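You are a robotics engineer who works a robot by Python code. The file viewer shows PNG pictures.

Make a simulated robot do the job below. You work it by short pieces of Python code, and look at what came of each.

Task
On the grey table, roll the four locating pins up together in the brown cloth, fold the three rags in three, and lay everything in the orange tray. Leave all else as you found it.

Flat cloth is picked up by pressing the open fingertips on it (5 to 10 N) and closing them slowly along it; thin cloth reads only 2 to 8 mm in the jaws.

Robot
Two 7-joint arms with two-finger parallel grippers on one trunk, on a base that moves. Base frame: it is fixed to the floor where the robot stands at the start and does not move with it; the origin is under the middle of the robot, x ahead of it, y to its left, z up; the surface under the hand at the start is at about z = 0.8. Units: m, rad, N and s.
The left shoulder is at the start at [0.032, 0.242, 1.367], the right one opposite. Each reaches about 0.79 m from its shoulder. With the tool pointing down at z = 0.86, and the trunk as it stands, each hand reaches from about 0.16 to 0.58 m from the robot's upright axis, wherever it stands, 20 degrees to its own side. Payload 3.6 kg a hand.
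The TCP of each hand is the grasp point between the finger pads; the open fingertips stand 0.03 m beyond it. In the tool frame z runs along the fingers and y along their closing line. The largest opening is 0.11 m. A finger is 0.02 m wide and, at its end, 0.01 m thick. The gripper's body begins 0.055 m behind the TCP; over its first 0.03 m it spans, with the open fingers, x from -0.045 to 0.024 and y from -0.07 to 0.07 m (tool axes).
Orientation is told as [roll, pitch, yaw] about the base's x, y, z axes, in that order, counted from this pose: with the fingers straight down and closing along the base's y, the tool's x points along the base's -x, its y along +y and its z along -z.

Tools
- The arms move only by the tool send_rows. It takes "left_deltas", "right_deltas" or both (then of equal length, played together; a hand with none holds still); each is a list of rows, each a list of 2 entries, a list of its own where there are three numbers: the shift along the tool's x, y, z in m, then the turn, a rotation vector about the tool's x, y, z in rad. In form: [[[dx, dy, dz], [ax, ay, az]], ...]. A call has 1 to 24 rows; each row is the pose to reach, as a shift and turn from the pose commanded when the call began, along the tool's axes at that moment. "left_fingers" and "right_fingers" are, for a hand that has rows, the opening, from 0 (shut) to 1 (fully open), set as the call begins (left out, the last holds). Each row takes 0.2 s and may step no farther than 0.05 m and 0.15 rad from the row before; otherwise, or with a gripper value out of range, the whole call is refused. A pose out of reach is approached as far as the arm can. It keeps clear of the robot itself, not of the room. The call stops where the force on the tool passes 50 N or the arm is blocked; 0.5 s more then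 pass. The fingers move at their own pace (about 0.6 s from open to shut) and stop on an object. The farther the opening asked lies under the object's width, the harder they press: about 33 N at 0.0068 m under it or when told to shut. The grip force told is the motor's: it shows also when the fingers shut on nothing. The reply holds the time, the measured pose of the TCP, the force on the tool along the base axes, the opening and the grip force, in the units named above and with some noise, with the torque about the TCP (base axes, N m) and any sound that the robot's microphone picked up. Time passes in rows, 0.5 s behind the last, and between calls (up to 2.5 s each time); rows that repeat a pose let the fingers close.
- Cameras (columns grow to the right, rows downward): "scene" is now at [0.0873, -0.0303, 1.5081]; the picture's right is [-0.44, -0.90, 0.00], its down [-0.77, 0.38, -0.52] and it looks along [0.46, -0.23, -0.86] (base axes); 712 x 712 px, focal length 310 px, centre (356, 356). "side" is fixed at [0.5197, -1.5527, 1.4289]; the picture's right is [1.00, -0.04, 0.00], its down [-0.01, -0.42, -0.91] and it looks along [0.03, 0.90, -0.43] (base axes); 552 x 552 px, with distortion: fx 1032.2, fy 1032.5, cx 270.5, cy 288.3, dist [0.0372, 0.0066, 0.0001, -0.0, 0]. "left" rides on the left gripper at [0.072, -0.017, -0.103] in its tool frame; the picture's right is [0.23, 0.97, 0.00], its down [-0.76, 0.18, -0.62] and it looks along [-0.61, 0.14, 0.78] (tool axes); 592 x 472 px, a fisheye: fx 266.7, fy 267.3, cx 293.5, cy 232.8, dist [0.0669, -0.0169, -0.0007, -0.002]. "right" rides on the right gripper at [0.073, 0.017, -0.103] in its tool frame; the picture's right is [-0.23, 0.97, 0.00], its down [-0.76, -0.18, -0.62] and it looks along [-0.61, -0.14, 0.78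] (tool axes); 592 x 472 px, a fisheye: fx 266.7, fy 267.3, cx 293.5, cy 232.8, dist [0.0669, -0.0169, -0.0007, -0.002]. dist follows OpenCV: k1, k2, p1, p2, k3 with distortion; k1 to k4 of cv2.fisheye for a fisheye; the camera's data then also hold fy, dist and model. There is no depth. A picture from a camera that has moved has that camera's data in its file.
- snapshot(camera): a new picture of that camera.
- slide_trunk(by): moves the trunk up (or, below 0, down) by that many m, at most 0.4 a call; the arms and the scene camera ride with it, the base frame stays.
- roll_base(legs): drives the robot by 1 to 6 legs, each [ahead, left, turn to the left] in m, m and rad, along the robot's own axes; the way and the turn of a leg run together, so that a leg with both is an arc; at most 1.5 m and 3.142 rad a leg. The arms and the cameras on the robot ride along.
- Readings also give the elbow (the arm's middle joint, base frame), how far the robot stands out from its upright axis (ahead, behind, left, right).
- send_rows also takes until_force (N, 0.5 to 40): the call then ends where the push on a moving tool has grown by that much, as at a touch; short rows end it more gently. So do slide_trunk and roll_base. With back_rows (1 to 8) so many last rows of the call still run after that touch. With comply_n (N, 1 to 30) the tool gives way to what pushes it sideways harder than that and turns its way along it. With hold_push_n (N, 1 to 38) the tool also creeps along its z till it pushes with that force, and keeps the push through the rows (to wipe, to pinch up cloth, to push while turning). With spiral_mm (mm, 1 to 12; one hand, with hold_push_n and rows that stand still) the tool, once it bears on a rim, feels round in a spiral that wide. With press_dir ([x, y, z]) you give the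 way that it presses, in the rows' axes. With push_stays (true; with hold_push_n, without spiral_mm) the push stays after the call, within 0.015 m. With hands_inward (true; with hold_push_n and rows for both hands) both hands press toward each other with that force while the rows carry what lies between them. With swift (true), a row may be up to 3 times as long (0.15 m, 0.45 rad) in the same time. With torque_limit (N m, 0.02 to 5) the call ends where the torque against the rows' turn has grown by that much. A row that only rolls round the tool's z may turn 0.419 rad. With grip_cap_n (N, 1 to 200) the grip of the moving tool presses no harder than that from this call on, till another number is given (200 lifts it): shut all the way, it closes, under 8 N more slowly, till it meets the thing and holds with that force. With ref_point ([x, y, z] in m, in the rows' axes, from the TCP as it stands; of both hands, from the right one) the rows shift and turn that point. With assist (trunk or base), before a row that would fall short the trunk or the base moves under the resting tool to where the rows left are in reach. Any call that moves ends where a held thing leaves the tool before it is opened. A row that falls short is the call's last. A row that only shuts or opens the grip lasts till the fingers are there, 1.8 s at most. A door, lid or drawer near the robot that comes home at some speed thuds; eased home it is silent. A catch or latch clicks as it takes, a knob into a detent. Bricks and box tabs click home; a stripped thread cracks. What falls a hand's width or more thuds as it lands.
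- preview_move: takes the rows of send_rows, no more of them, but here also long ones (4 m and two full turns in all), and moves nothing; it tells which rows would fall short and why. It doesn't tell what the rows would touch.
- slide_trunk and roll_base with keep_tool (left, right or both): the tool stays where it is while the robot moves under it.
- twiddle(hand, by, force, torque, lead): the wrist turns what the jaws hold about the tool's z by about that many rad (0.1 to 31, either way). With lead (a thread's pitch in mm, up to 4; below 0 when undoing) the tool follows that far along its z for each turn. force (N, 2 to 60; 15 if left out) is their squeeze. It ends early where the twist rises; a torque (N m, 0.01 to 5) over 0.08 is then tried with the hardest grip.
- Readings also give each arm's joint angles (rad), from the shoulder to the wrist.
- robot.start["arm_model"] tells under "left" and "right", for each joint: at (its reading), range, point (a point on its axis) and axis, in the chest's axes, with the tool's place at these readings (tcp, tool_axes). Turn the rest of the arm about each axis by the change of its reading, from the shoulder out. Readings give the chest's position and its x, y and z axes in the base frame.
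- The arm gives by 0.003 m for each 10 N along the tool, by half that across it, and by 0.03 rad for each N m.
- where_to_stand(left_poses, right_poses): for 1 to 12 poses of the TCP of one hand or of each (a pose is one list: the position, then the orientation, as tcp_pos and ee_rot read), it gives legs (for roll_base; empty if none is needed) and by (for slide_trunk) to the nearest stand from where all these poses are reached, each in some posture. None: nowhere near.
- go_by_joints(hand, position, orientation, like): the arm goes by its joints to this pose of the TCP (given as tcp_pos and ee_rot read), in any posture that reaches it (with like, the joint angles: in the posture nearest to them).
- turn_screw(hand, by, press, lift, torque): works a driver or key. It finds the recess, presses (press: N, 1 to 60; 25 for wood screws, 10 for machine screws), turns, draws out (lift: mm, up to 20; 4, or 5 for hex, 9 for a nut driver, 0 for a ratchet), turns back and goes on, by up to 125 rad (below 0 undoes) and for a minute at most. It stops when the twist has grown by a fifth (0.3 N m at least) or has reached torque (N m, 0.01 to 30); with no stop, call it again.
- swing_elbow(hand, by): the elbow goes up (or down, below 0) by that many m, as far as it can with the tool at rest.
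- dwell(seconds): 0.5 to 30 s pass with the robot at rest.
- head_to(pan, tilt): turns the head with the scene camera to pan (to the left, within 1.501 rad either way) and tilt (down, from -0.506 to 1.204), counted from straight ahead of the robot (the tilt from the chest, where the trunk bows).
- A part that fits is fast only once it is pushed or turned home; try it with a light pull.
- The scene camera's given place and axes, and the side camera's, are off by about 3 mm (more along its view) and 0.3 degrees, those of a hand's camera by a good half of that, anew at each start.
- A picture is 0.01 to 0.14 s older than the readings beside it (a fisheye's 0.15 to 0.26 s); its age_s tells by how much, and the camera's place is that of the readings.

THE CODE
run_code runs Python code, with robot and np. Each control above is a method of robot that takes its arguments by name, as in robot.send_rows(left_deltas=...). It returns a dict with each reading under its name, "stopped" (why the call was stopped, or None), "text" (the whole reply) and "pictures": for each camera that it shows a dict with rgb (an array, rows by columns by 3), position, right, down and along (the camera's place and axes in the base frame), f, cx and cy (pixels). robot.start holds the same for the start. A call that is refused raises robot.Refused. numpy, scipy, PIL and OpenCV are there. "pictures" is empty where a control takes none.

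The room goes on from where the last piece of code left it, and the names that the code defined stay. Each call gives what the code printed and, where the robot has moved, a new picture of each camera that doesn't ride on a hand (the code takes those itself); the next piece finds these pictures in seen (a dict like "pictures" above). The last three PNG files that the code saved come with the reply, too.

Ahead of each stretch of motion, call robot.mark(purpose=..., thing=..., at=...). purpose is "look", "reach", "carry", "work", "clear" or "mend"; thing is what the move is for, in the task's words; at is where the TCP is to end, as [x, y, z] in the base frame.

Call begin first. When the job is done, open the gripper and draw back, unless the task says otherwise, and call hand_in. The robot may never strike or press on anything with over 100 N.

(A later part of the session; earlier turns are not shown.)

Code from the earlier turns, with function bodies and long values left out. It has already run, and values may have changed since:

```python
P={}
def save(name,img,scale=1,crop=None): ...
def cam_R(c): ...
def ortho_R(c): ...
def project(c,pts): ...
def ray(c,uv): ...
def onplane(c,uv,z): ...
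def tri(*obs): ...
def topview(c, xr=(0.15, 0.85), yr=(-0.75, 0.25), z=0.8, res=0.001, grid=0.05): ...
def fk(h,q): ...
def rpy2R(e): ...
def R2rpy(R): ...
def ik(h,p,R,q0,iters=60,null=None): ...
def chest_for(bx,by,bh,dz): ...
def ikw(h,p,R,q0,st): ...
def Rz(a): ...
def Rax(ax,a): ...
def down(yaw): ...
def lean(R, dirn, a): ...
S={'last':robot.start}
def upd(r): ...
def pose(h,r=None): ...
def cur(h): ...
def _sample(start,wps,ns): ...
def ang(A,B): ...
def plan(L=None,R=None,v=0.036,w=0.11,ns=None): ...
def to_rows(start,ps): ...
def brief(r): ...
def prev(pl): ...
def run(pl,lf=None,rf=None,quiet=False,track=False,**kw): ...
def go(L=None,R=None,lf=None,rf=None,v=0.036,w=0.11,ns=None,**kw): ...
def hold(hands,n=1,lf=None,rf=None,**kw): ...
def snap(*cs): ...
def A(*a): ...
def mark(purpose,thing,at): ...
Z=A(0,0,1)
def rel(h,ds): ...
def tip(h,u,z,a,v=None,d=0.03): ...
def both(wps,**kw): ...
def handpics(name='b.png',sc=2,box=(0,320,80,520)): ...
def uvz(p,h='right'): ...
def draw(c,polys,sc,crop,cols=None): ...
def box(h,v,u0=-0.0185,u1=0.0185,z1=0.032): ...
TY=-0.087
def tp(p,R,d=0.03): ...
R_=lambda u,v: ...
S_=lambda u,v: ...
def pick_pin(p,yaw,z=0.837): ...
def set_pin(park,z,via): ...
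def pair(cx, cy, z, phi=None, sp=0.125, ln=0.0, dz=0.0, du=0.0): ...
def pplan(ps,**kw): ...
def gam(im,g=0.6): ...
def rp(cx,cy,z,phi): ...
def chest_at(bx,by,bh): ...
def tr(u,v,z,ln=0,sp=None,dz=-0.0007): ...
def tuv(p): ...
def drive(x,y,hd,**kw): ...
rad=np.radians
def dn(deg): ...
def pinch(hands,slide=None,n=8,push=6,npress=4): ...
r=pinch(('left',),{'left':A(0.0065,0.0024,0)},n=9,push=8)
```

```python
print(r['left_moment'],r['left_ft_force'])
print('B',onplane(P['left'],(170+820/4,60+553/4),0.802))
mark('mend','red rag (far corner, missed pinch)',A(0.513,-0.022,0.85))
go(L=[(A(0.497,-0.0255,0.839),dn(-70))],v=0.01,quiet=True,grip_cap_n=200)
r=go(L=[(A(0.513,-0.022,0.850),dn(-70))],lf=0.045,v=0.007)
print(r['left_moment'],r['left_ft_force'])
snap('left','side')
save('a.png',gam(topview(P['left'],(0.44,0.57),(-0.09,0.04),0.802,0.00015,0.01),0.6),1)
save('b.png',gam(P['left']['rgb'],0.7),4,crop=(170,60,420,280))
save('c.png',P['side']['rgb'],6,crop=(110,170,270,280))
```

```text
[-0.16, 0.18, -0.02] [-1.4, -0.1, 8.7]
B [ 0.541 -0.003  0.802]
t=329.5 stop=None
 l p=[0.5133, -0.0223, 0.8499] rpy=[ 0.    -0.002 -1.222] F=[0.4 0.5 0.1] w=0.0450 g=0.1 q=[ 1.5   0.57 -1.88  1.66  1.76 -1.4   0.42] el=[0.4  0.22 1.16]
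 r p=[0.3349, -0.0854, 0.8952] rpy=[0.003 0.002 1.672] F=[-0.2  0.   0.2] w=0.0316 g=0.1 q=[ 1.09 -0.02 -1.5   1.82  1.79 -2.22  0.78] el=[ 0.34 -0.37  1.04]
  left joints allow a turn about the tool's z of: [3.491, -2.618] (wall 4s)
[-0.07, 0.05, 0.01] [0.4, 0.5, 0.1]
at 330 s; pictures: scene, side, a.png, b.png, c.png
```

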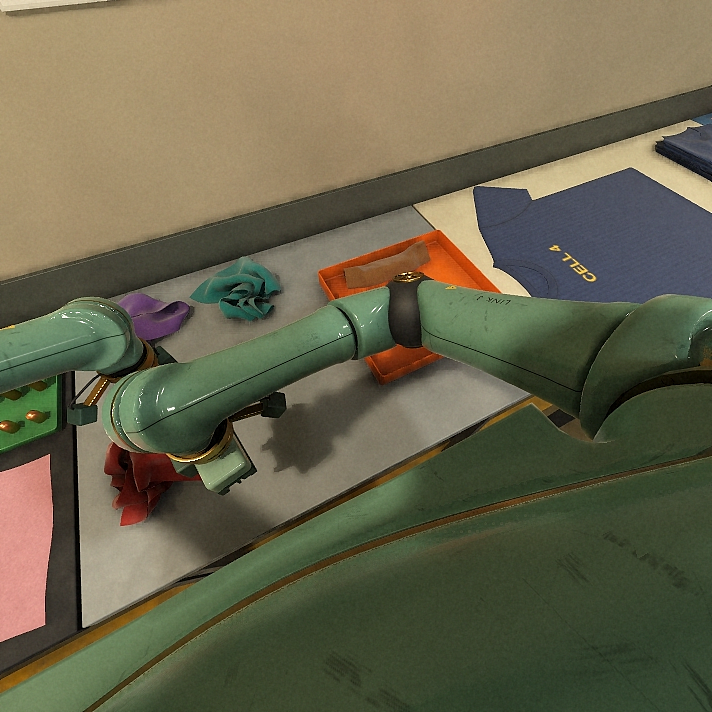

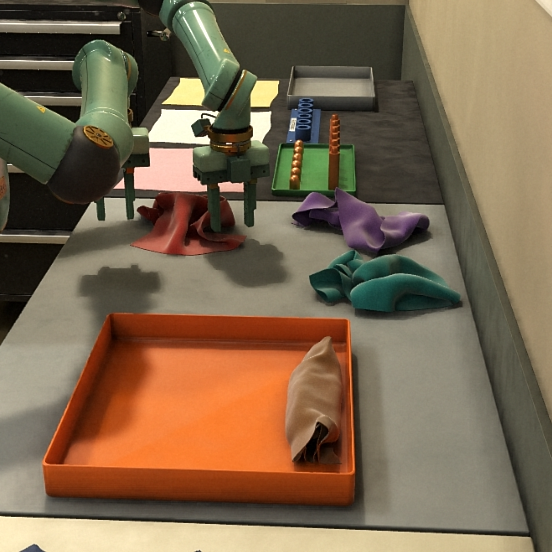

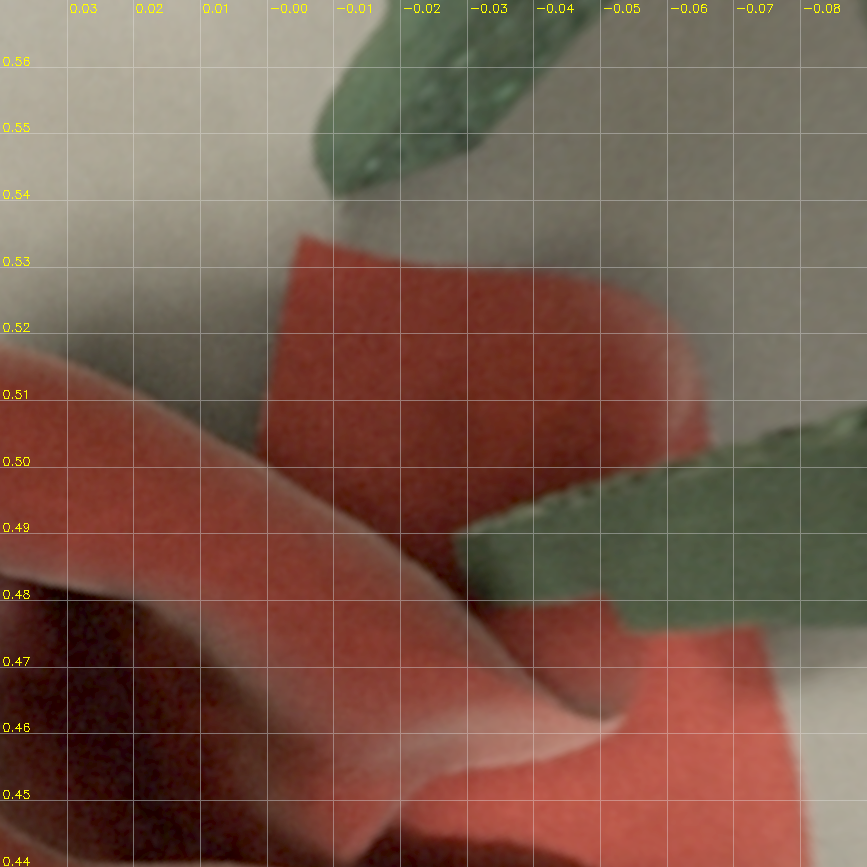

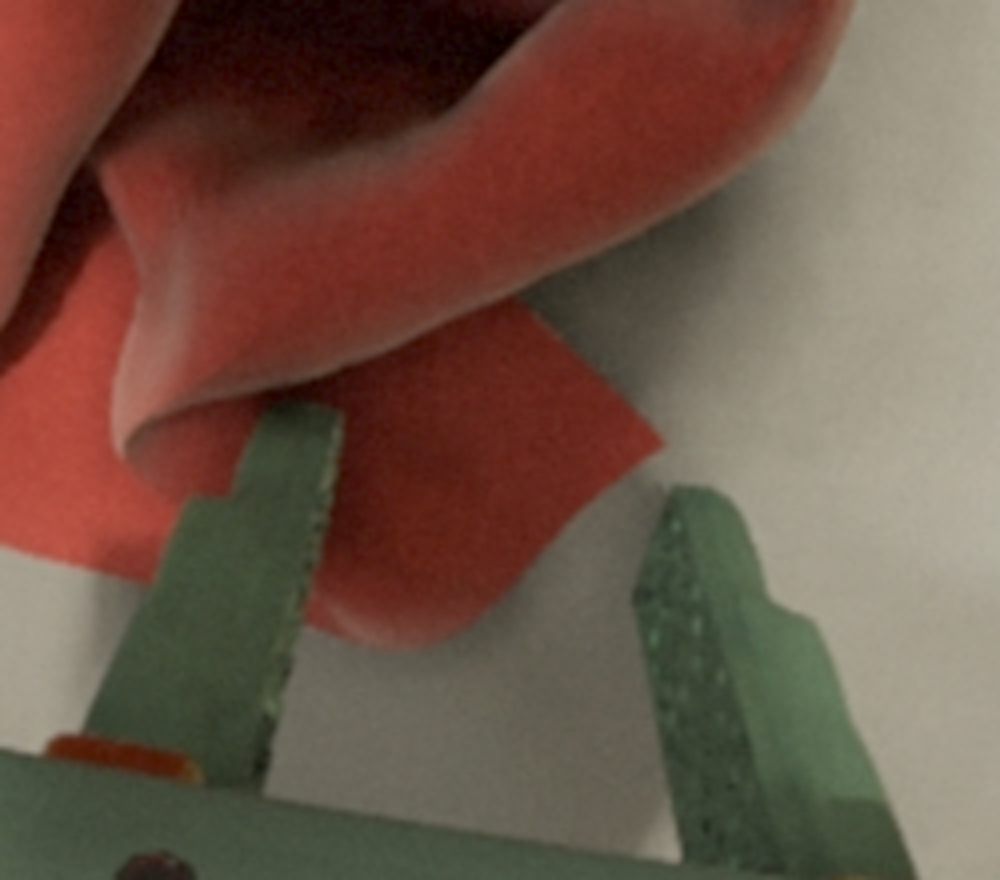

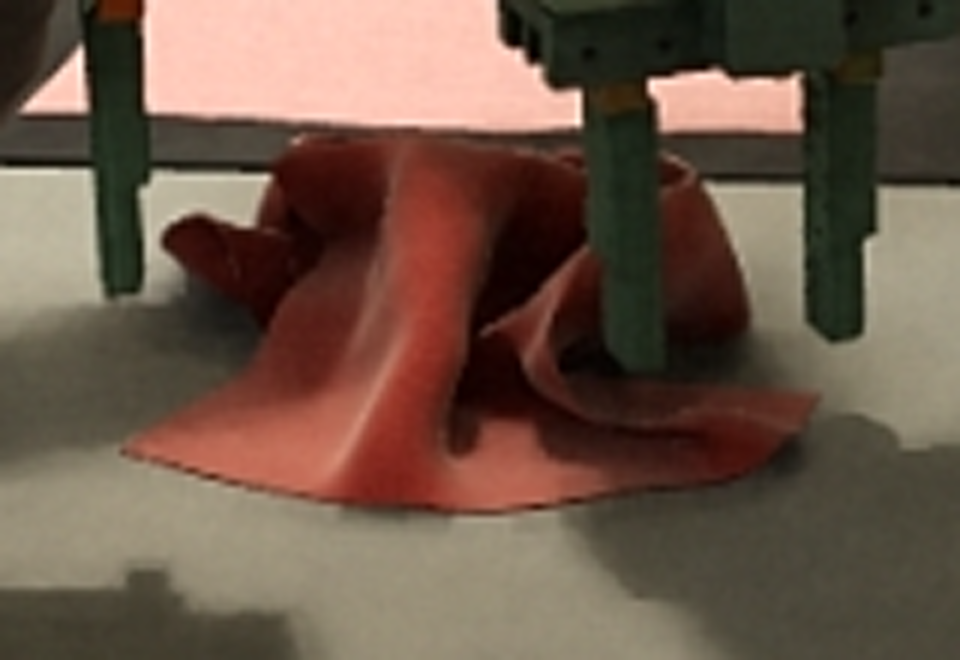

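```python
def wrench(h,r=None):
    r=S['last'] if r is None else r
    return np.array(r[h+'_ft_force'],float),np.array(r[h+'_moment'],float)
def cop(h,w0,r=None):
    F,M=wrench(h,r); F=F-w0[0]; M=M-w0[1]; R_=pose(h)[1]
    M=M-np.cross(0.03*R_[:,2],F)           # about the fingertips' middle
    rr_=A(-M[1],M[0],0)/max(F[2],1e-3)
    return float(rr_@R_[:,1]),float(rr_@R_[:,0]),float(F[2])   # along tool y, along tool x, push
r=go(L=[(A(0.505,-0.021,0.841),dn(-77)),(A(0.5025,-0.0195,0.8335),dn(-80))],v=0.007,quiet=True)
W0={'left':wrench('left')}; print(W0)
r=hold(('left',),4,hold_push_n=8)
print(wrench('left'),cop('left',W0['left']), 'tool y',pose('left')[1][:,1])
snap('left')
save('b.png',gam(P['left']['rgb'],0.7),4,crop=(170,60,420,280))
```

```text
{'left': (array([0.4, 0.4, 0.1]), array([-0.07,  0.05,  0.  ]))}
t=331.6 stop=None
 l p=[0.5027, -0.0205, 0.8306] rpy=[-0.001  0.    -1.393] F=[1.  1.2 7.8] w=0.0449 g=0.1 q=[ 1.46  0.57 -1.88  1.66  1.7  -1.37  0.26] el=[0.4  0.22 1.14]
 r p=[0.3346, -0.0854, 0.8951] rpy=[0.003 0.002 1.672] F=[-0.3  0.   0.1] w=0.0316 g=0.1 q=[ 1.09 -0.02 -1.5   1.82  1.79 -2.22  0.78] el=[ 0.34 -0.37  1.04]
  left joints allow a turn about the tool's z of: [3.142, -2.793] (wall 6s)
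(array([1. , 1.2, 7.8]), array([-0.16,  0.29, -0.01])) (-0.035566734720031475, -0.00864580750507158, 7.7) tool y [ 0.984  0.177 -0.001]
at 332 s; pictures: scene, side, b.png
```

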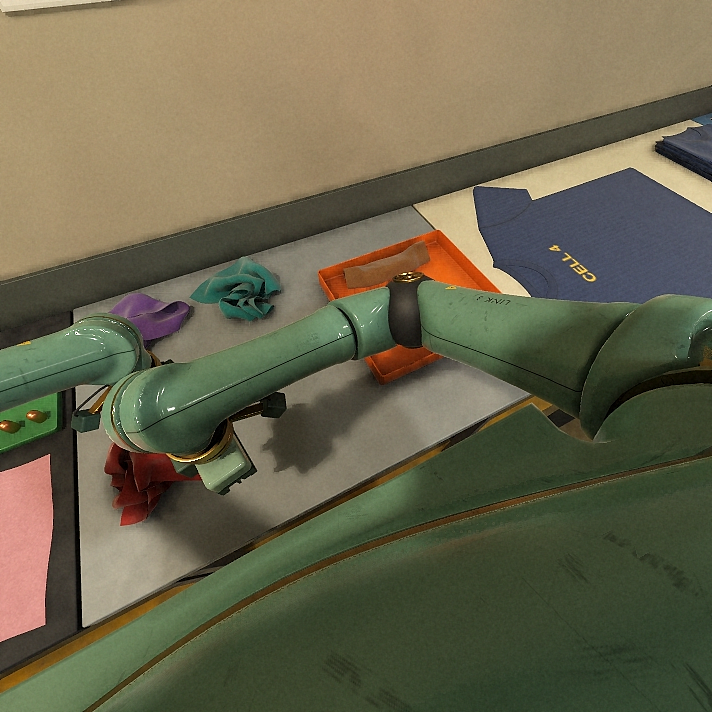

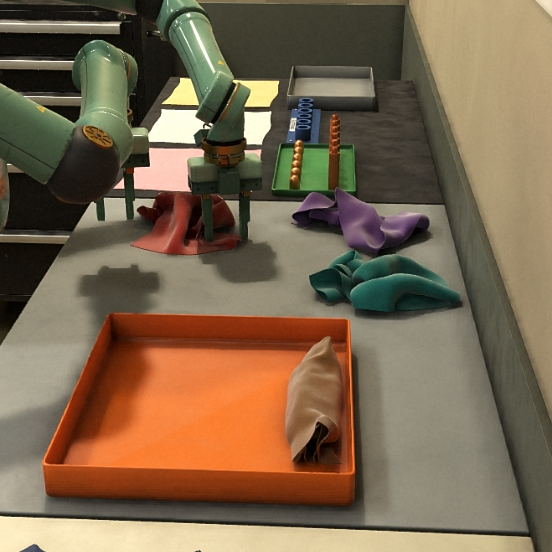

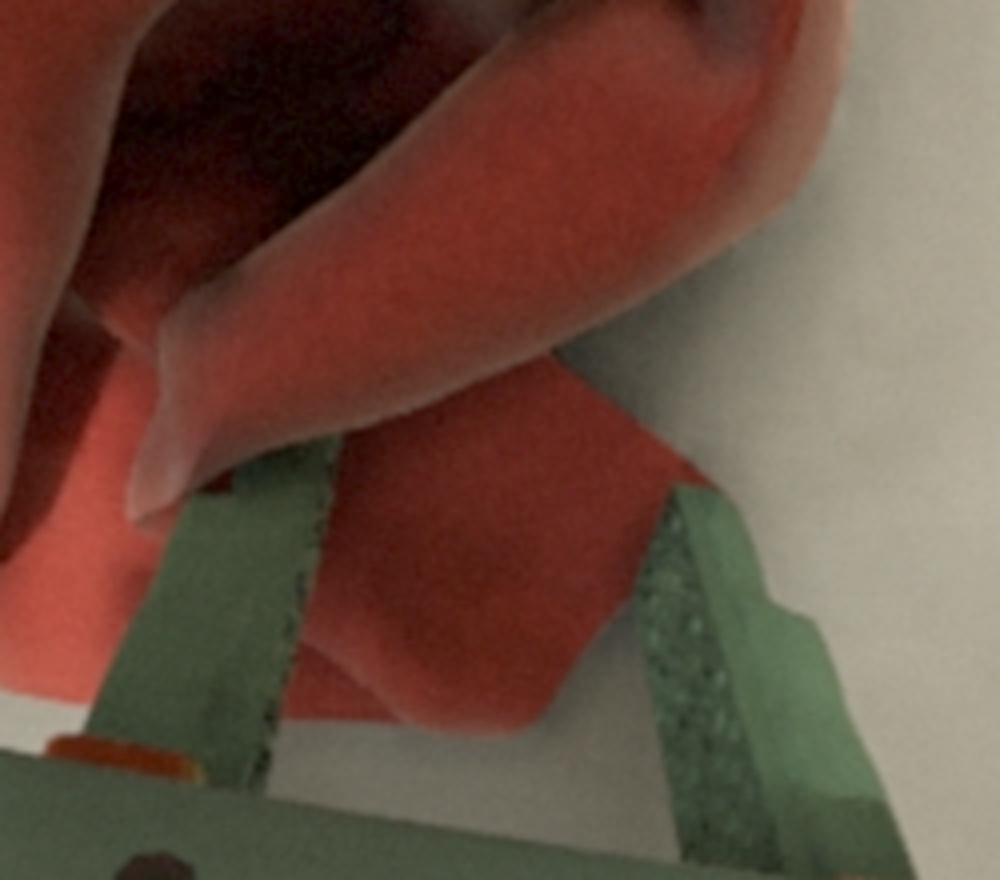

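```python
def tilt(ds,w0,push=8,n=3):
    # ds: {hand: angle about tool x}; turns about the fingertip that bears
    pl={}
    for h,d in ds.items():
        p,R_=cur(h); wd=S['last'][h+'_grip_width']
        piv=p+0.03*R_[:,2]-np.sign(d)*(wd/2+0.005)*R_[:,1]*0.5
        Q=Rax(R_[:,0],d); pl[h]=[(piv+Q@(p-piv),Q@R_)]*n
    r=run(pl,hold_push_n=push,quiet=True)
    o={h:cop(h,w0[h]) for h in ds}; print('tilt',ds,{h:np.round(v,4).tolist() for h,v in o.items()},{h:(float(np.round(pose(h)[0][2],4)),r[h+'_ee_rot']) for h in ds},r['clock'])
    return o
o=tilt({'left':0.022},W0)
```

```text
tilt {'left': 0.022} {'left': [0.0051, 0.0021, 8.1]} {'left': (0.8303, [-0.021, 0.0, -1.393])} 332.4
at 332 s; pictures: scene, side
```

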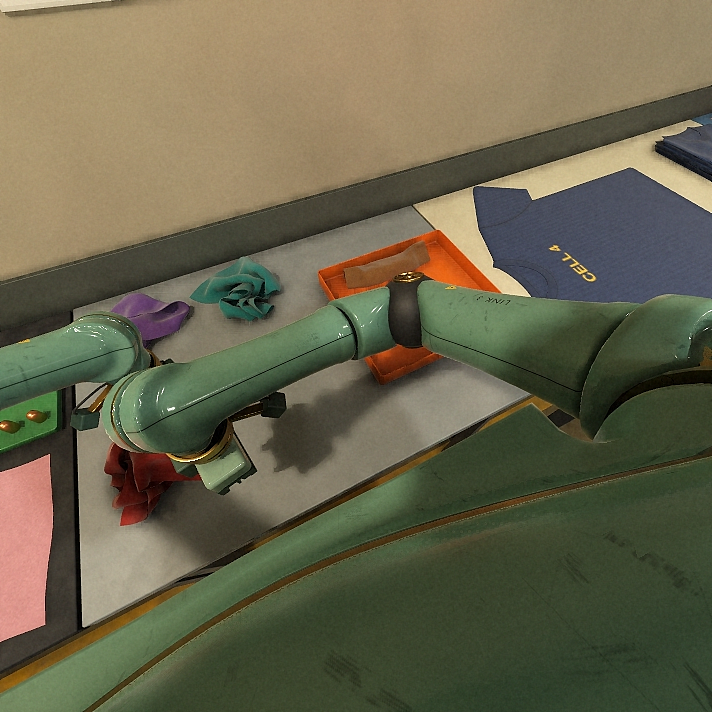

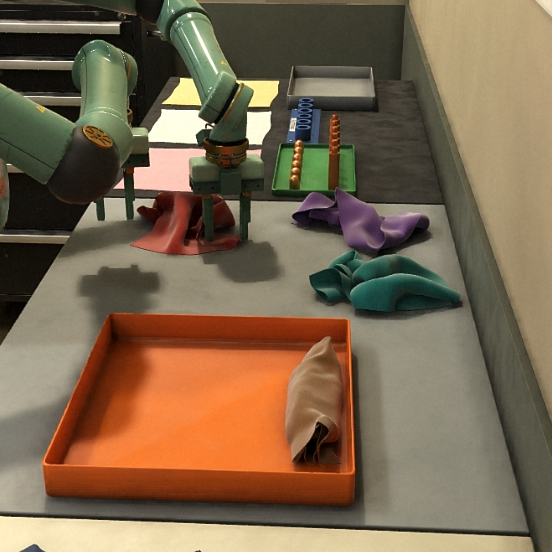

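```python
mark('work','red rag (pinch the far corner)',A(0.5025,-0.02,0.830))
r=hold(('left',),2,lf=0,hold_push_n=8,grip_cap_n=14)
snap('left','side')
save('b.png',gam(P['left']['rgb'],0.7),4,crop=(170,60,420,280))
save('c.png',P['side']['rgb'],6,crop=(110,170,270,280))
```

```text
t=335.2 stop=None
 l p=[0.5035, -0.0209, 0.8304] rpy=[-0.019  0.    -1.393] F=[0.2 0.4 8.3] w=0.0024 g=15.8 q=[ 1.45  0.57 -1.88  1.65  1.73 -1.38  0.24] el=[0.4  0.22 1.14]
 r p=[0.3345, -0.0855, 0.8953] rpy=[0.003 0.002 1.672] F=[-0.3 -0.1  0.2] w=0.0316 g=0.0 q=[ 1.09 -0.02 -1.5   1.82  1.79 -2.22  0.78] el=[ 0.34 -0.37  1.04]
  left joints allow a turn about the tool's z of: [3.142, -2.793] (wall 19s)
at 335 s; pictures: scene, side, b.png, c.png
```

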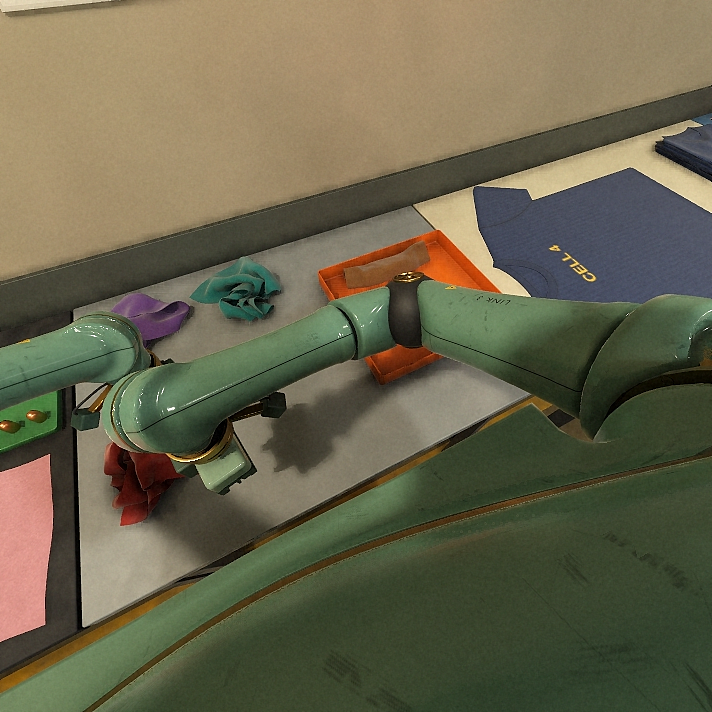

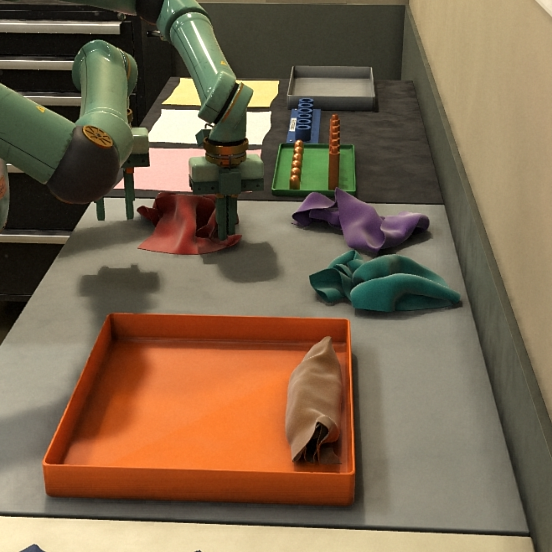

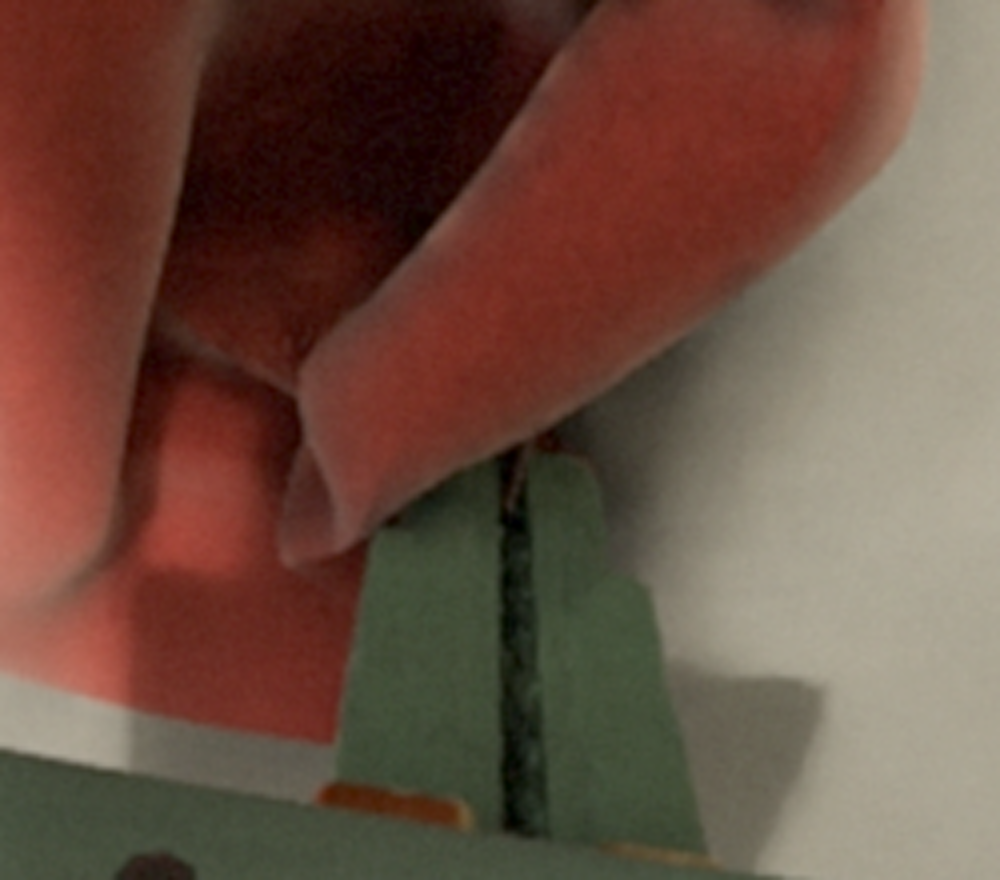

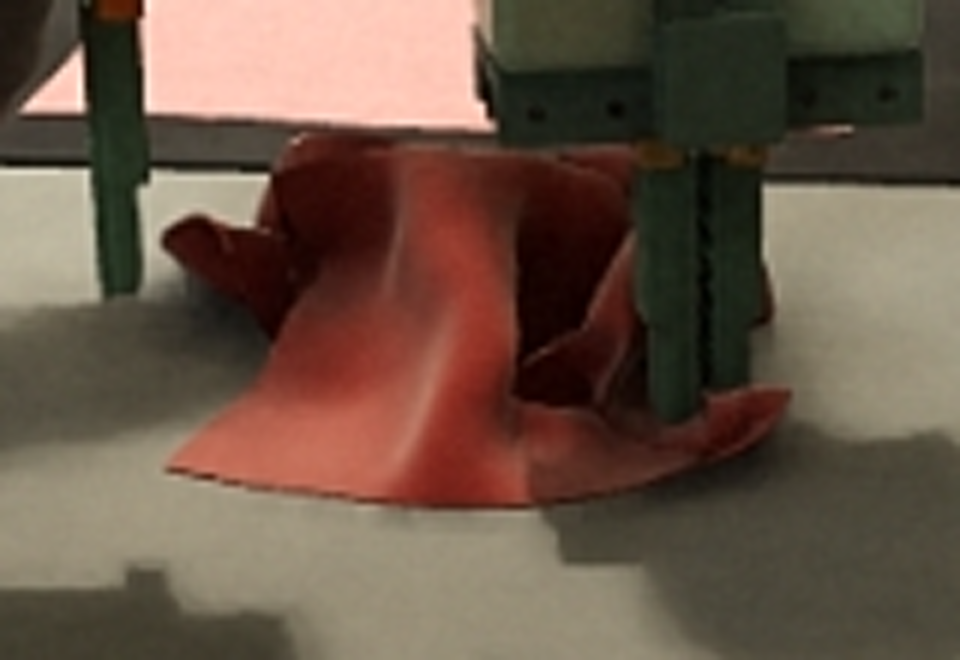

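```python
RB=lean(dn(-72),A(1,0,0),rad(12))
L=[tp(A(0.508,-0.023,0.812),lean(dn(-77),A(1,0,0),rad(4))),tp(A(0.530,-0.026,0.828),RB)]
R=[(A(0.355,-0.062,0.885),dn(96)),(A(0.385,-0.035,0.868),dn(96))]
pl=plan(L,R,v=0.018); rr=prev(pl)
mark('reach','red rag (near corner)',A(0.39,-0.03,0.831))
r=run(pl,rf=0.045,grip_cap_n=200)
snap('left','right','side')
handpics('b.png',sc=1.6,box=(0,400,0,592))
save('a.png',gam(topview(P['right'],(0.33,0.48),(-0.11,0.04),0.802,0.00017,0.01),0.7),1)
save('c.png',P['side']['rgb'],6,crop=(110,170,270,280))
```

```text
preview n=5: every row is in reach
t=336.7 stop=None
 l p=[0.536, -0.0259, 0.8542] rpy=[-0.199  0.07  -1.262] F=[0.  0.6 0.2] w=0.0024 g=16.0 q=[ 1.49  0.46 -1.84  1.35  2.11 -1.56  0.17] el=[0.41 0.19 1.15]
 r p=[0.3845, -0.0351, 0.8681] rpy=[0.003 0.    1.672] F=[-0.5  0.   0. ] w=0.0445 g=0.1 q=[ 1.04 -0.19 -1.43  1.43  1.62 -2.12  0.49] el=[ 0.32 -0.32  1.04]
  left joints allow a turn about the tool's z of: [3.316, -3.142] | right joints allow a turn about the tool's z of: [2.443, -3.491] (wall 9s)
at 337 s; pictures: scene, side, b.png, a.png, c.png
```

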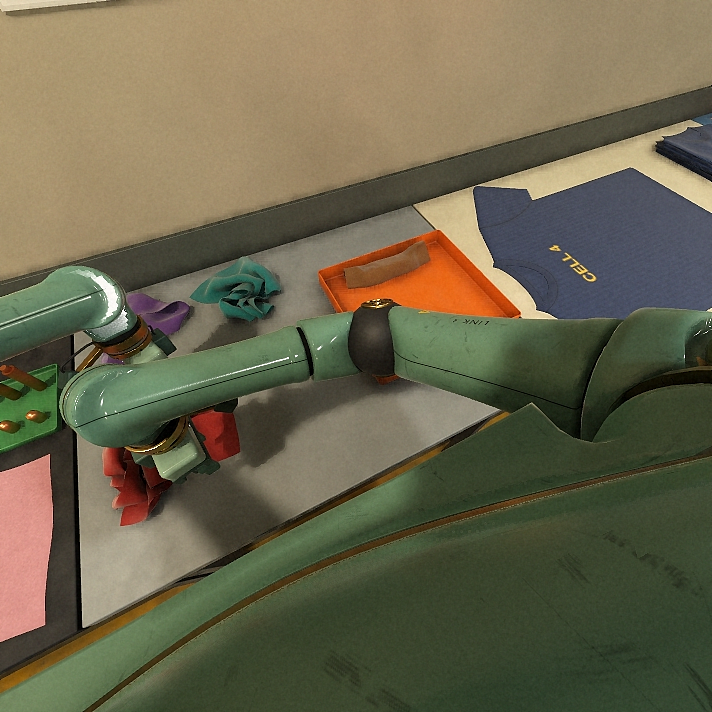

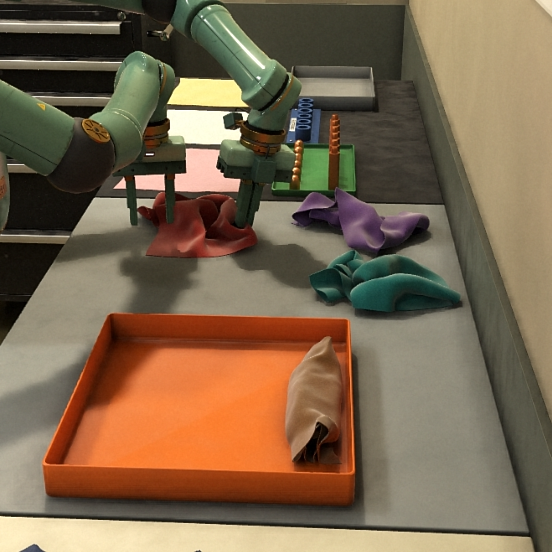

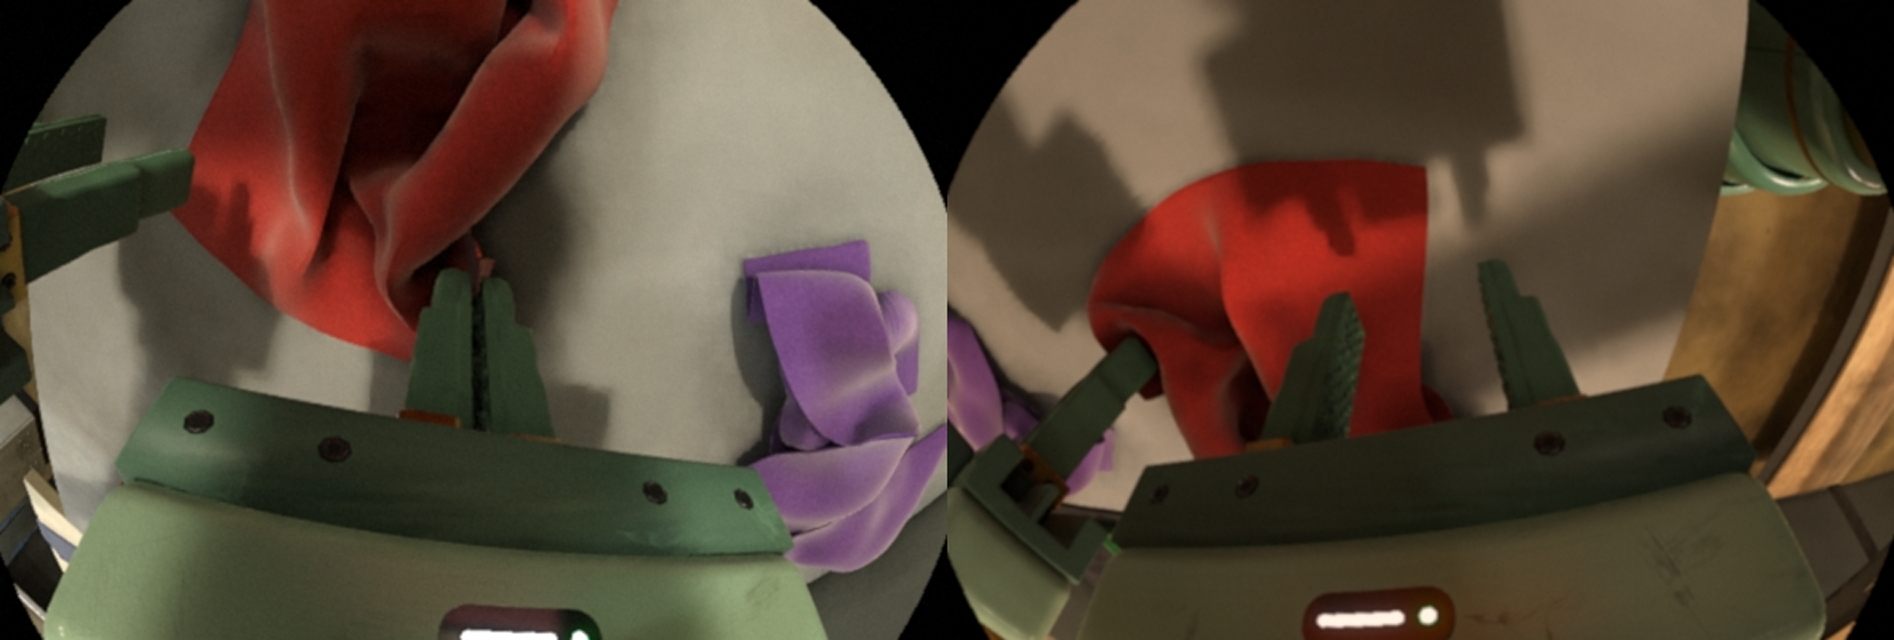

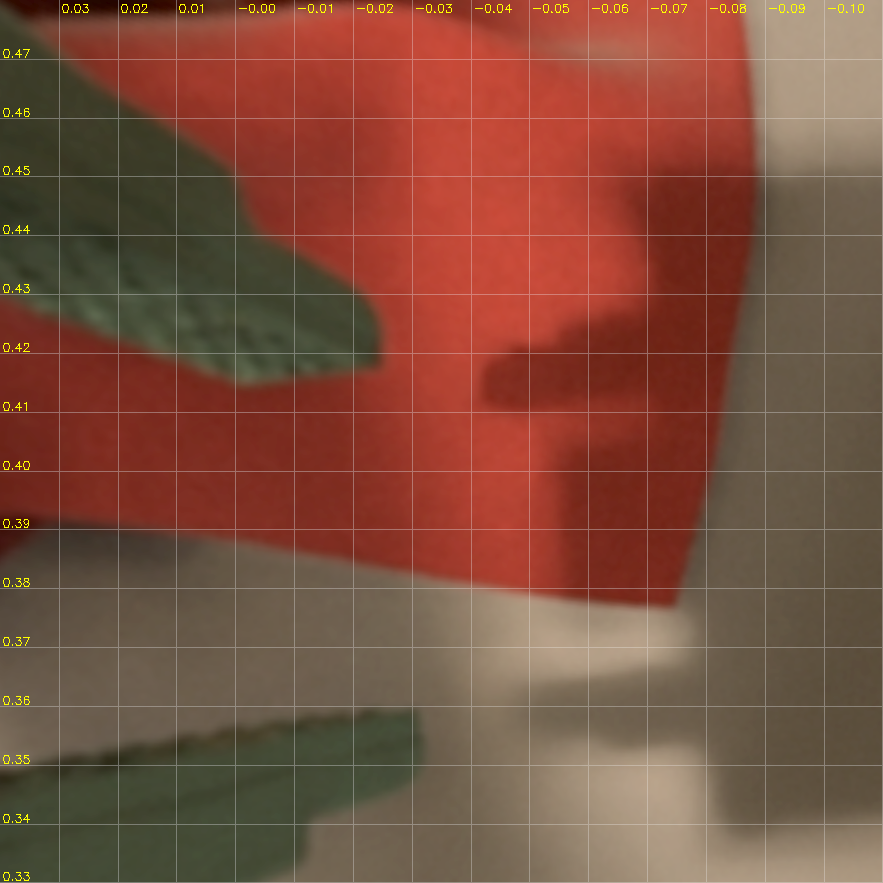

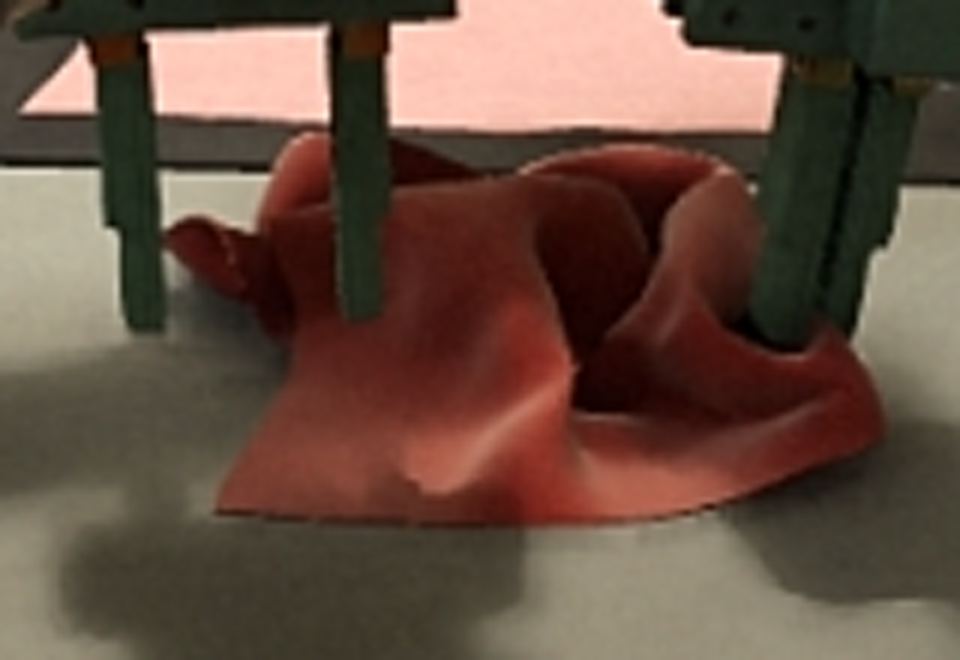

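```python
RB=lean(dn(-72),A(1,0,0),rad(20))
L=[tp(A(0.530,-0.026,0.827),lean(dn(-72),A(1,0,0),rad(18))),tp(A(0.530,-0.026,0.827),RB)]
R=[(A(0.401,-0.053,0.846),dn(121)),(A(0.4035,-0.056,0.834),dn(125.5))]
pl=plan(L,R,v=[0.015,0.007]); rr=prev(pl)
r=run(pl)
W0['right']=wrench('right')
r=hold(('right',),4,hold_push_n=8)
print(cop('right',W0['right']))
snap('right')
save('b.png',gam(P['right']['rgb'],0.7),4,crop=(150,60,400,280))
```

```text
preview n=6: every row is in reach
t=338.3 stop=None
 l p=[0.5401, -0.0256, 0.8549] rpy=[-0.333  0.103 -1.276] F=[0.1 0.5 0.4] w=0.0024 g=15.5 q=[ 1.47  0.39 -1.82  1.16  2.3  -1.7   0.08] el=[0.42 0.16 1.14]
 r p=[0.4035, -0.0562, 0.8337] rpy=[0.001 0.002 2.189] F=[-0.3  0.2 -0.1] w=0.0445 g=0.0 q=[ 0.98 -0.14 -1.41  1.38  1.5  -2.03 -0.17] el=[ 0.32 -0.33  1.02]
  left joints allow a turn about the tool's z of: [3.316, -3.316] | right joints allow a turn about the tool's z of: [3.142, -2.793] (wall 8s)
t=339.2 stop=None
 l p=[0.5398, -0.0257, 0.8551] rpy=[-0.331  0.103 -1.276] F=[0.2 0.5 0.3] w=0.0024 g=15.5 q=[ 1.47  0.39 -1.82  1.16  2.3  -1.7   0.08] el=[0.42 0.17 1.14]
 r p=[0.4038, -0.056, 0.831] rpy=[0.003 0.    2.189] F=[-1.3 -1.4  9.5] w=0.0448 g=0.2 q=[ 0.98 -0.14 -1.41  1.36  1.5  -2.02 -0.19] el=[ 0.31 -0.33  1.02]
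  right joints allow a turn about the tool's z of: [3.142, -2.793] (wall 6s)
(0.010575798401296875, -0.0047733946434894686, 9.6)
at 339 s; pictures: scene, side, b.png
```

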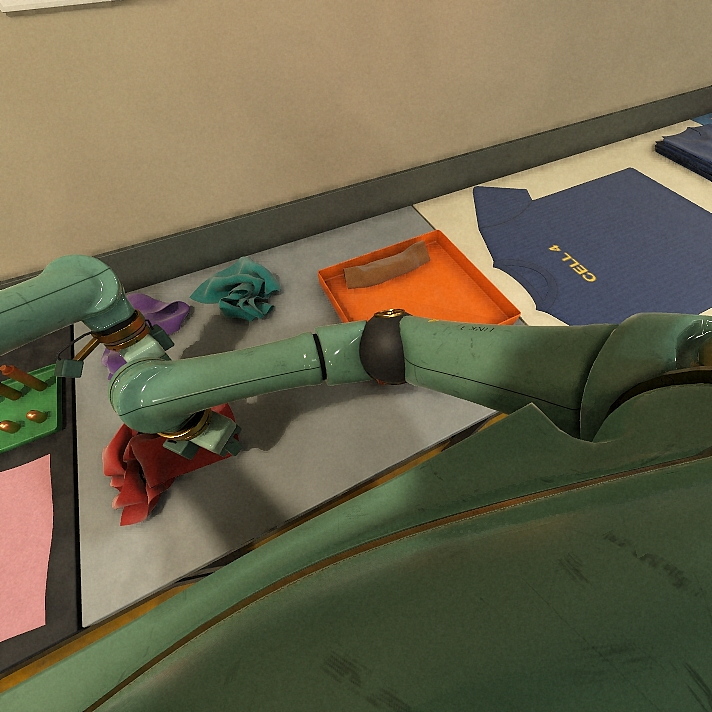

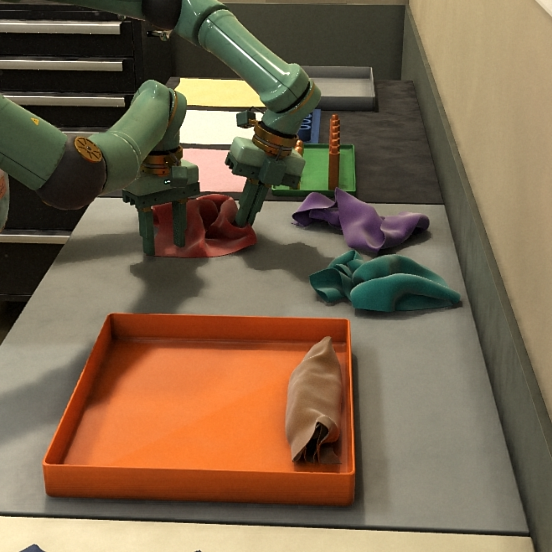

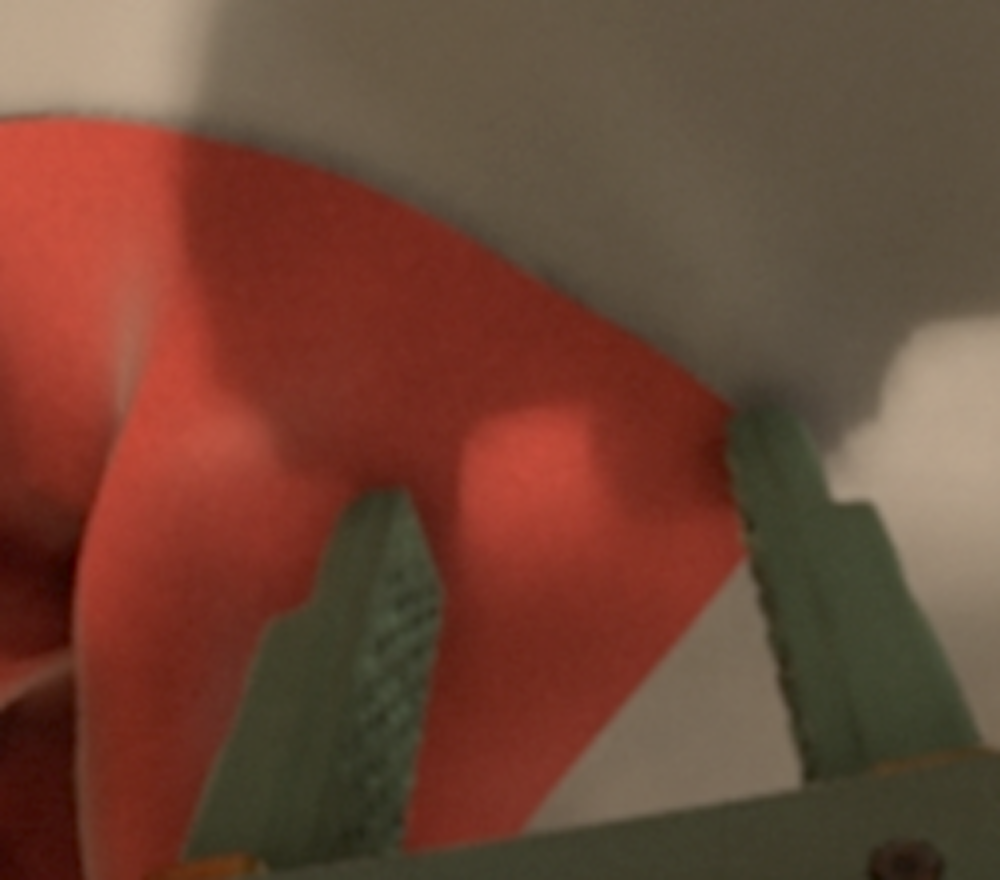

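```python
mark('work','red rag (pinch the near corner)',A(0.4038,-0.056,0.831))
r=hold(('right',),1,rf=0,hold_push_n=8,grip_cap_n=14)
snap('right','side')
save('b.png',gam(P['right']['rgb'],0.7),4,crop=(150,60,400,280))
save('c.png',P['side']['rgb'],6,crop=(110,170,270,280))
```

```text
t=341.8 stop=None
 l p=[0.5398, -0.0257, 0.8552] rpy=[-0.331  0.103 -1.276] F=[-0.1  0.6  0.3] w=0.0024 g=15.6 q=[ 1.47  0.39 -1.82  1.16  2.3  -1.7   0.08] el=[0.42 0.17 1.14]
 r p=[0.4034, -0.0558, 0.8311] rpy=[0.    0.    2.193] F=[-1.3 -1.7  9.4] w=0.0025 g=22.9 q=[ 0.98 -0.14 -1.41  1.37  1.49 -2.02 -0.19] el=[ 0.31 -0.33  1.02]
  right joints allow a turn about the tool's z of: [3.142, -2.793] (wall 16s)
at 342 s; pictures: scene, side, b.png, c.png
```

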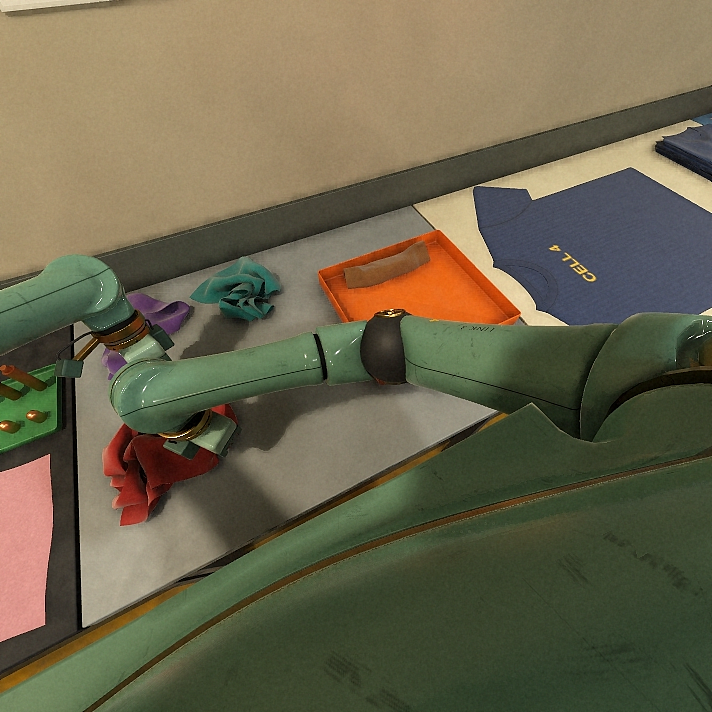

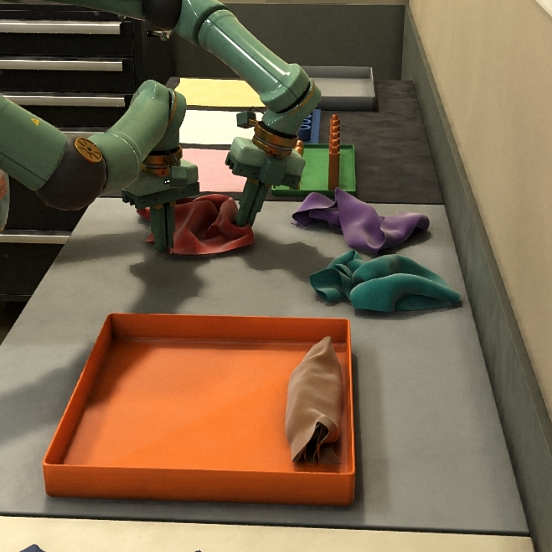

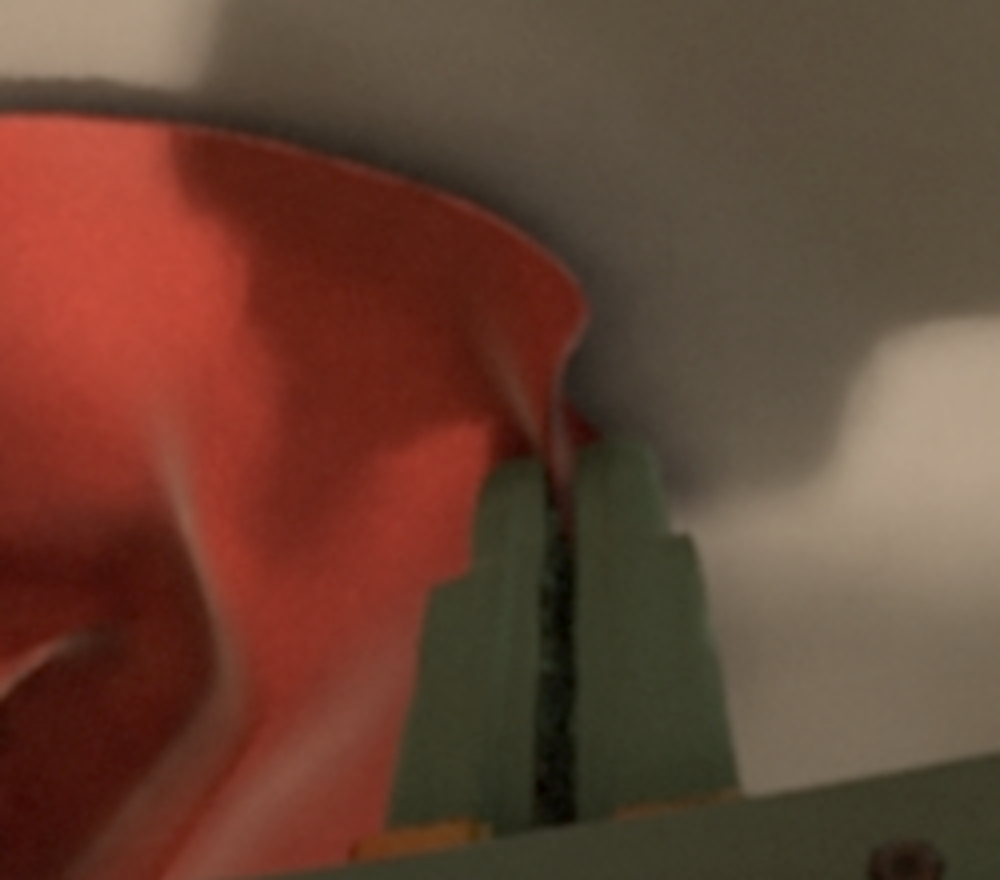

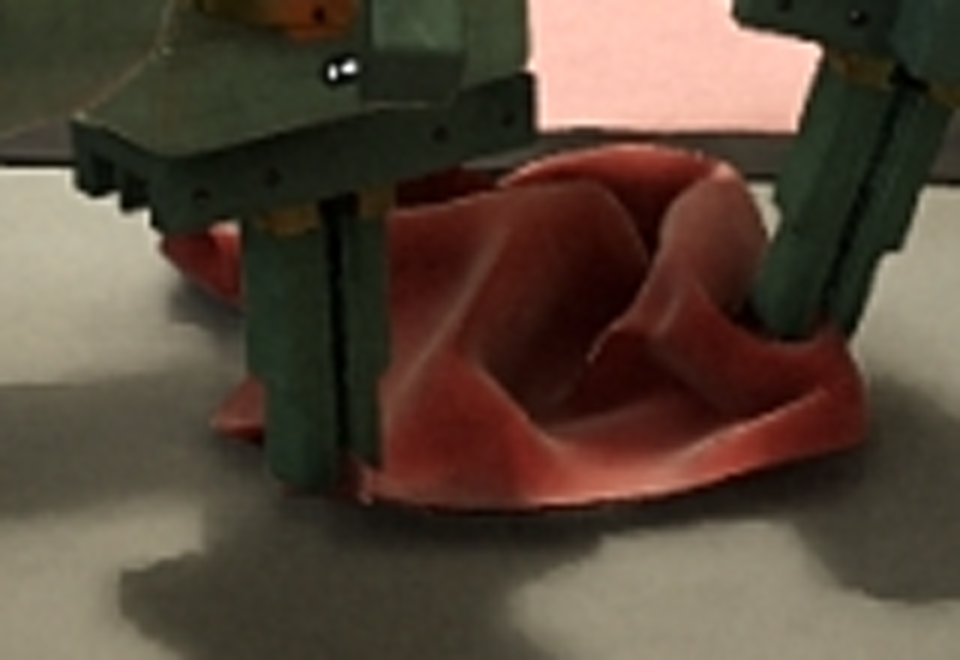

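```python
TYd=np.degrees(TY)
def hp(c,sp,yl,yr,ln=0,phi=TY,du=0,dz=0):
    # fingertip pair; yl, yr: yaws in degrees relative to the pair's heading; ln>0 leans wrists back
    u=A(np.cos(phi),np.sin(phi),0); v=A(-np.sin(phi),np.cos(phi),0); c=np.array(c,float)
    return [tp(c+sg*(sp/2*v+du/2*u+dz/2*Z),lean(down(phi+rad(y)),-u,rad(ln))) for sg,y in ((1,yl),(-1,yr))]
YL,YR=-70,227
f=hp((0.545,-0.12,1.095),0.18,YL,YR,15)
L=[tp(A(0.533,-0.025,0.88),lean(dn(-73),A(1,0,0),rad(14))),tp(A(0.54,-0.022,0.985),dn(-74)),f[0]]
R=[tp(A(0.402,-0.098,0.868),dn(146)),tp(A(0.452,-0.168,0.98),dn(186)),f[1]]
pl=plan(L,R,v=0.032,w=0.13); print(len(pl['left'])); rr=prev(pl)
if 'every row' in rr['text']:
    mark('work','red rag (lift it open)',f[1][0])
    r=run(pl,lf=0,rf=0,grip_cap_n=200)
    snap('left','right','side')
    handpics('b.png',sc=1.6,box=(0,400,0,592))
    save('c.png',P['side']['rgb'],3,crop=(100,0,450,330))
```

```text
15
preview n=15: every row is in reach
t=345.3 stop=None
 l p=[0.5451, -0.0287, 1.1246] rpy=[ 0.239 -0.098 -1.323] F=[ 0.  -3.6 -0.6] w=0.0024 g=16.3 q=[ 2.05  0.65 -1.74  1.85  2.16 -1.73  0.5 ] el=[0.38 0.24 1.31]
 r p=[0.5294, -0.209, 1.1211] rpy=[ 0.196  0.179 -2.389] F=[0.3 3.9 0.1] w=0.0025 g=22.6 q=[ 1.59  0.23 -1.16  1.65  2.16 -2.44 -1.73] el=[ 0.38 -0.45  1.2 ]
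  left joints allow a turn about the tool's z of: [4.014, -2.967] | right joints allow a turn about the tool's z of: [5.76, -1.396] (wall 28s)
at 346 s; pictures: scene, side, b.png, c.png
```

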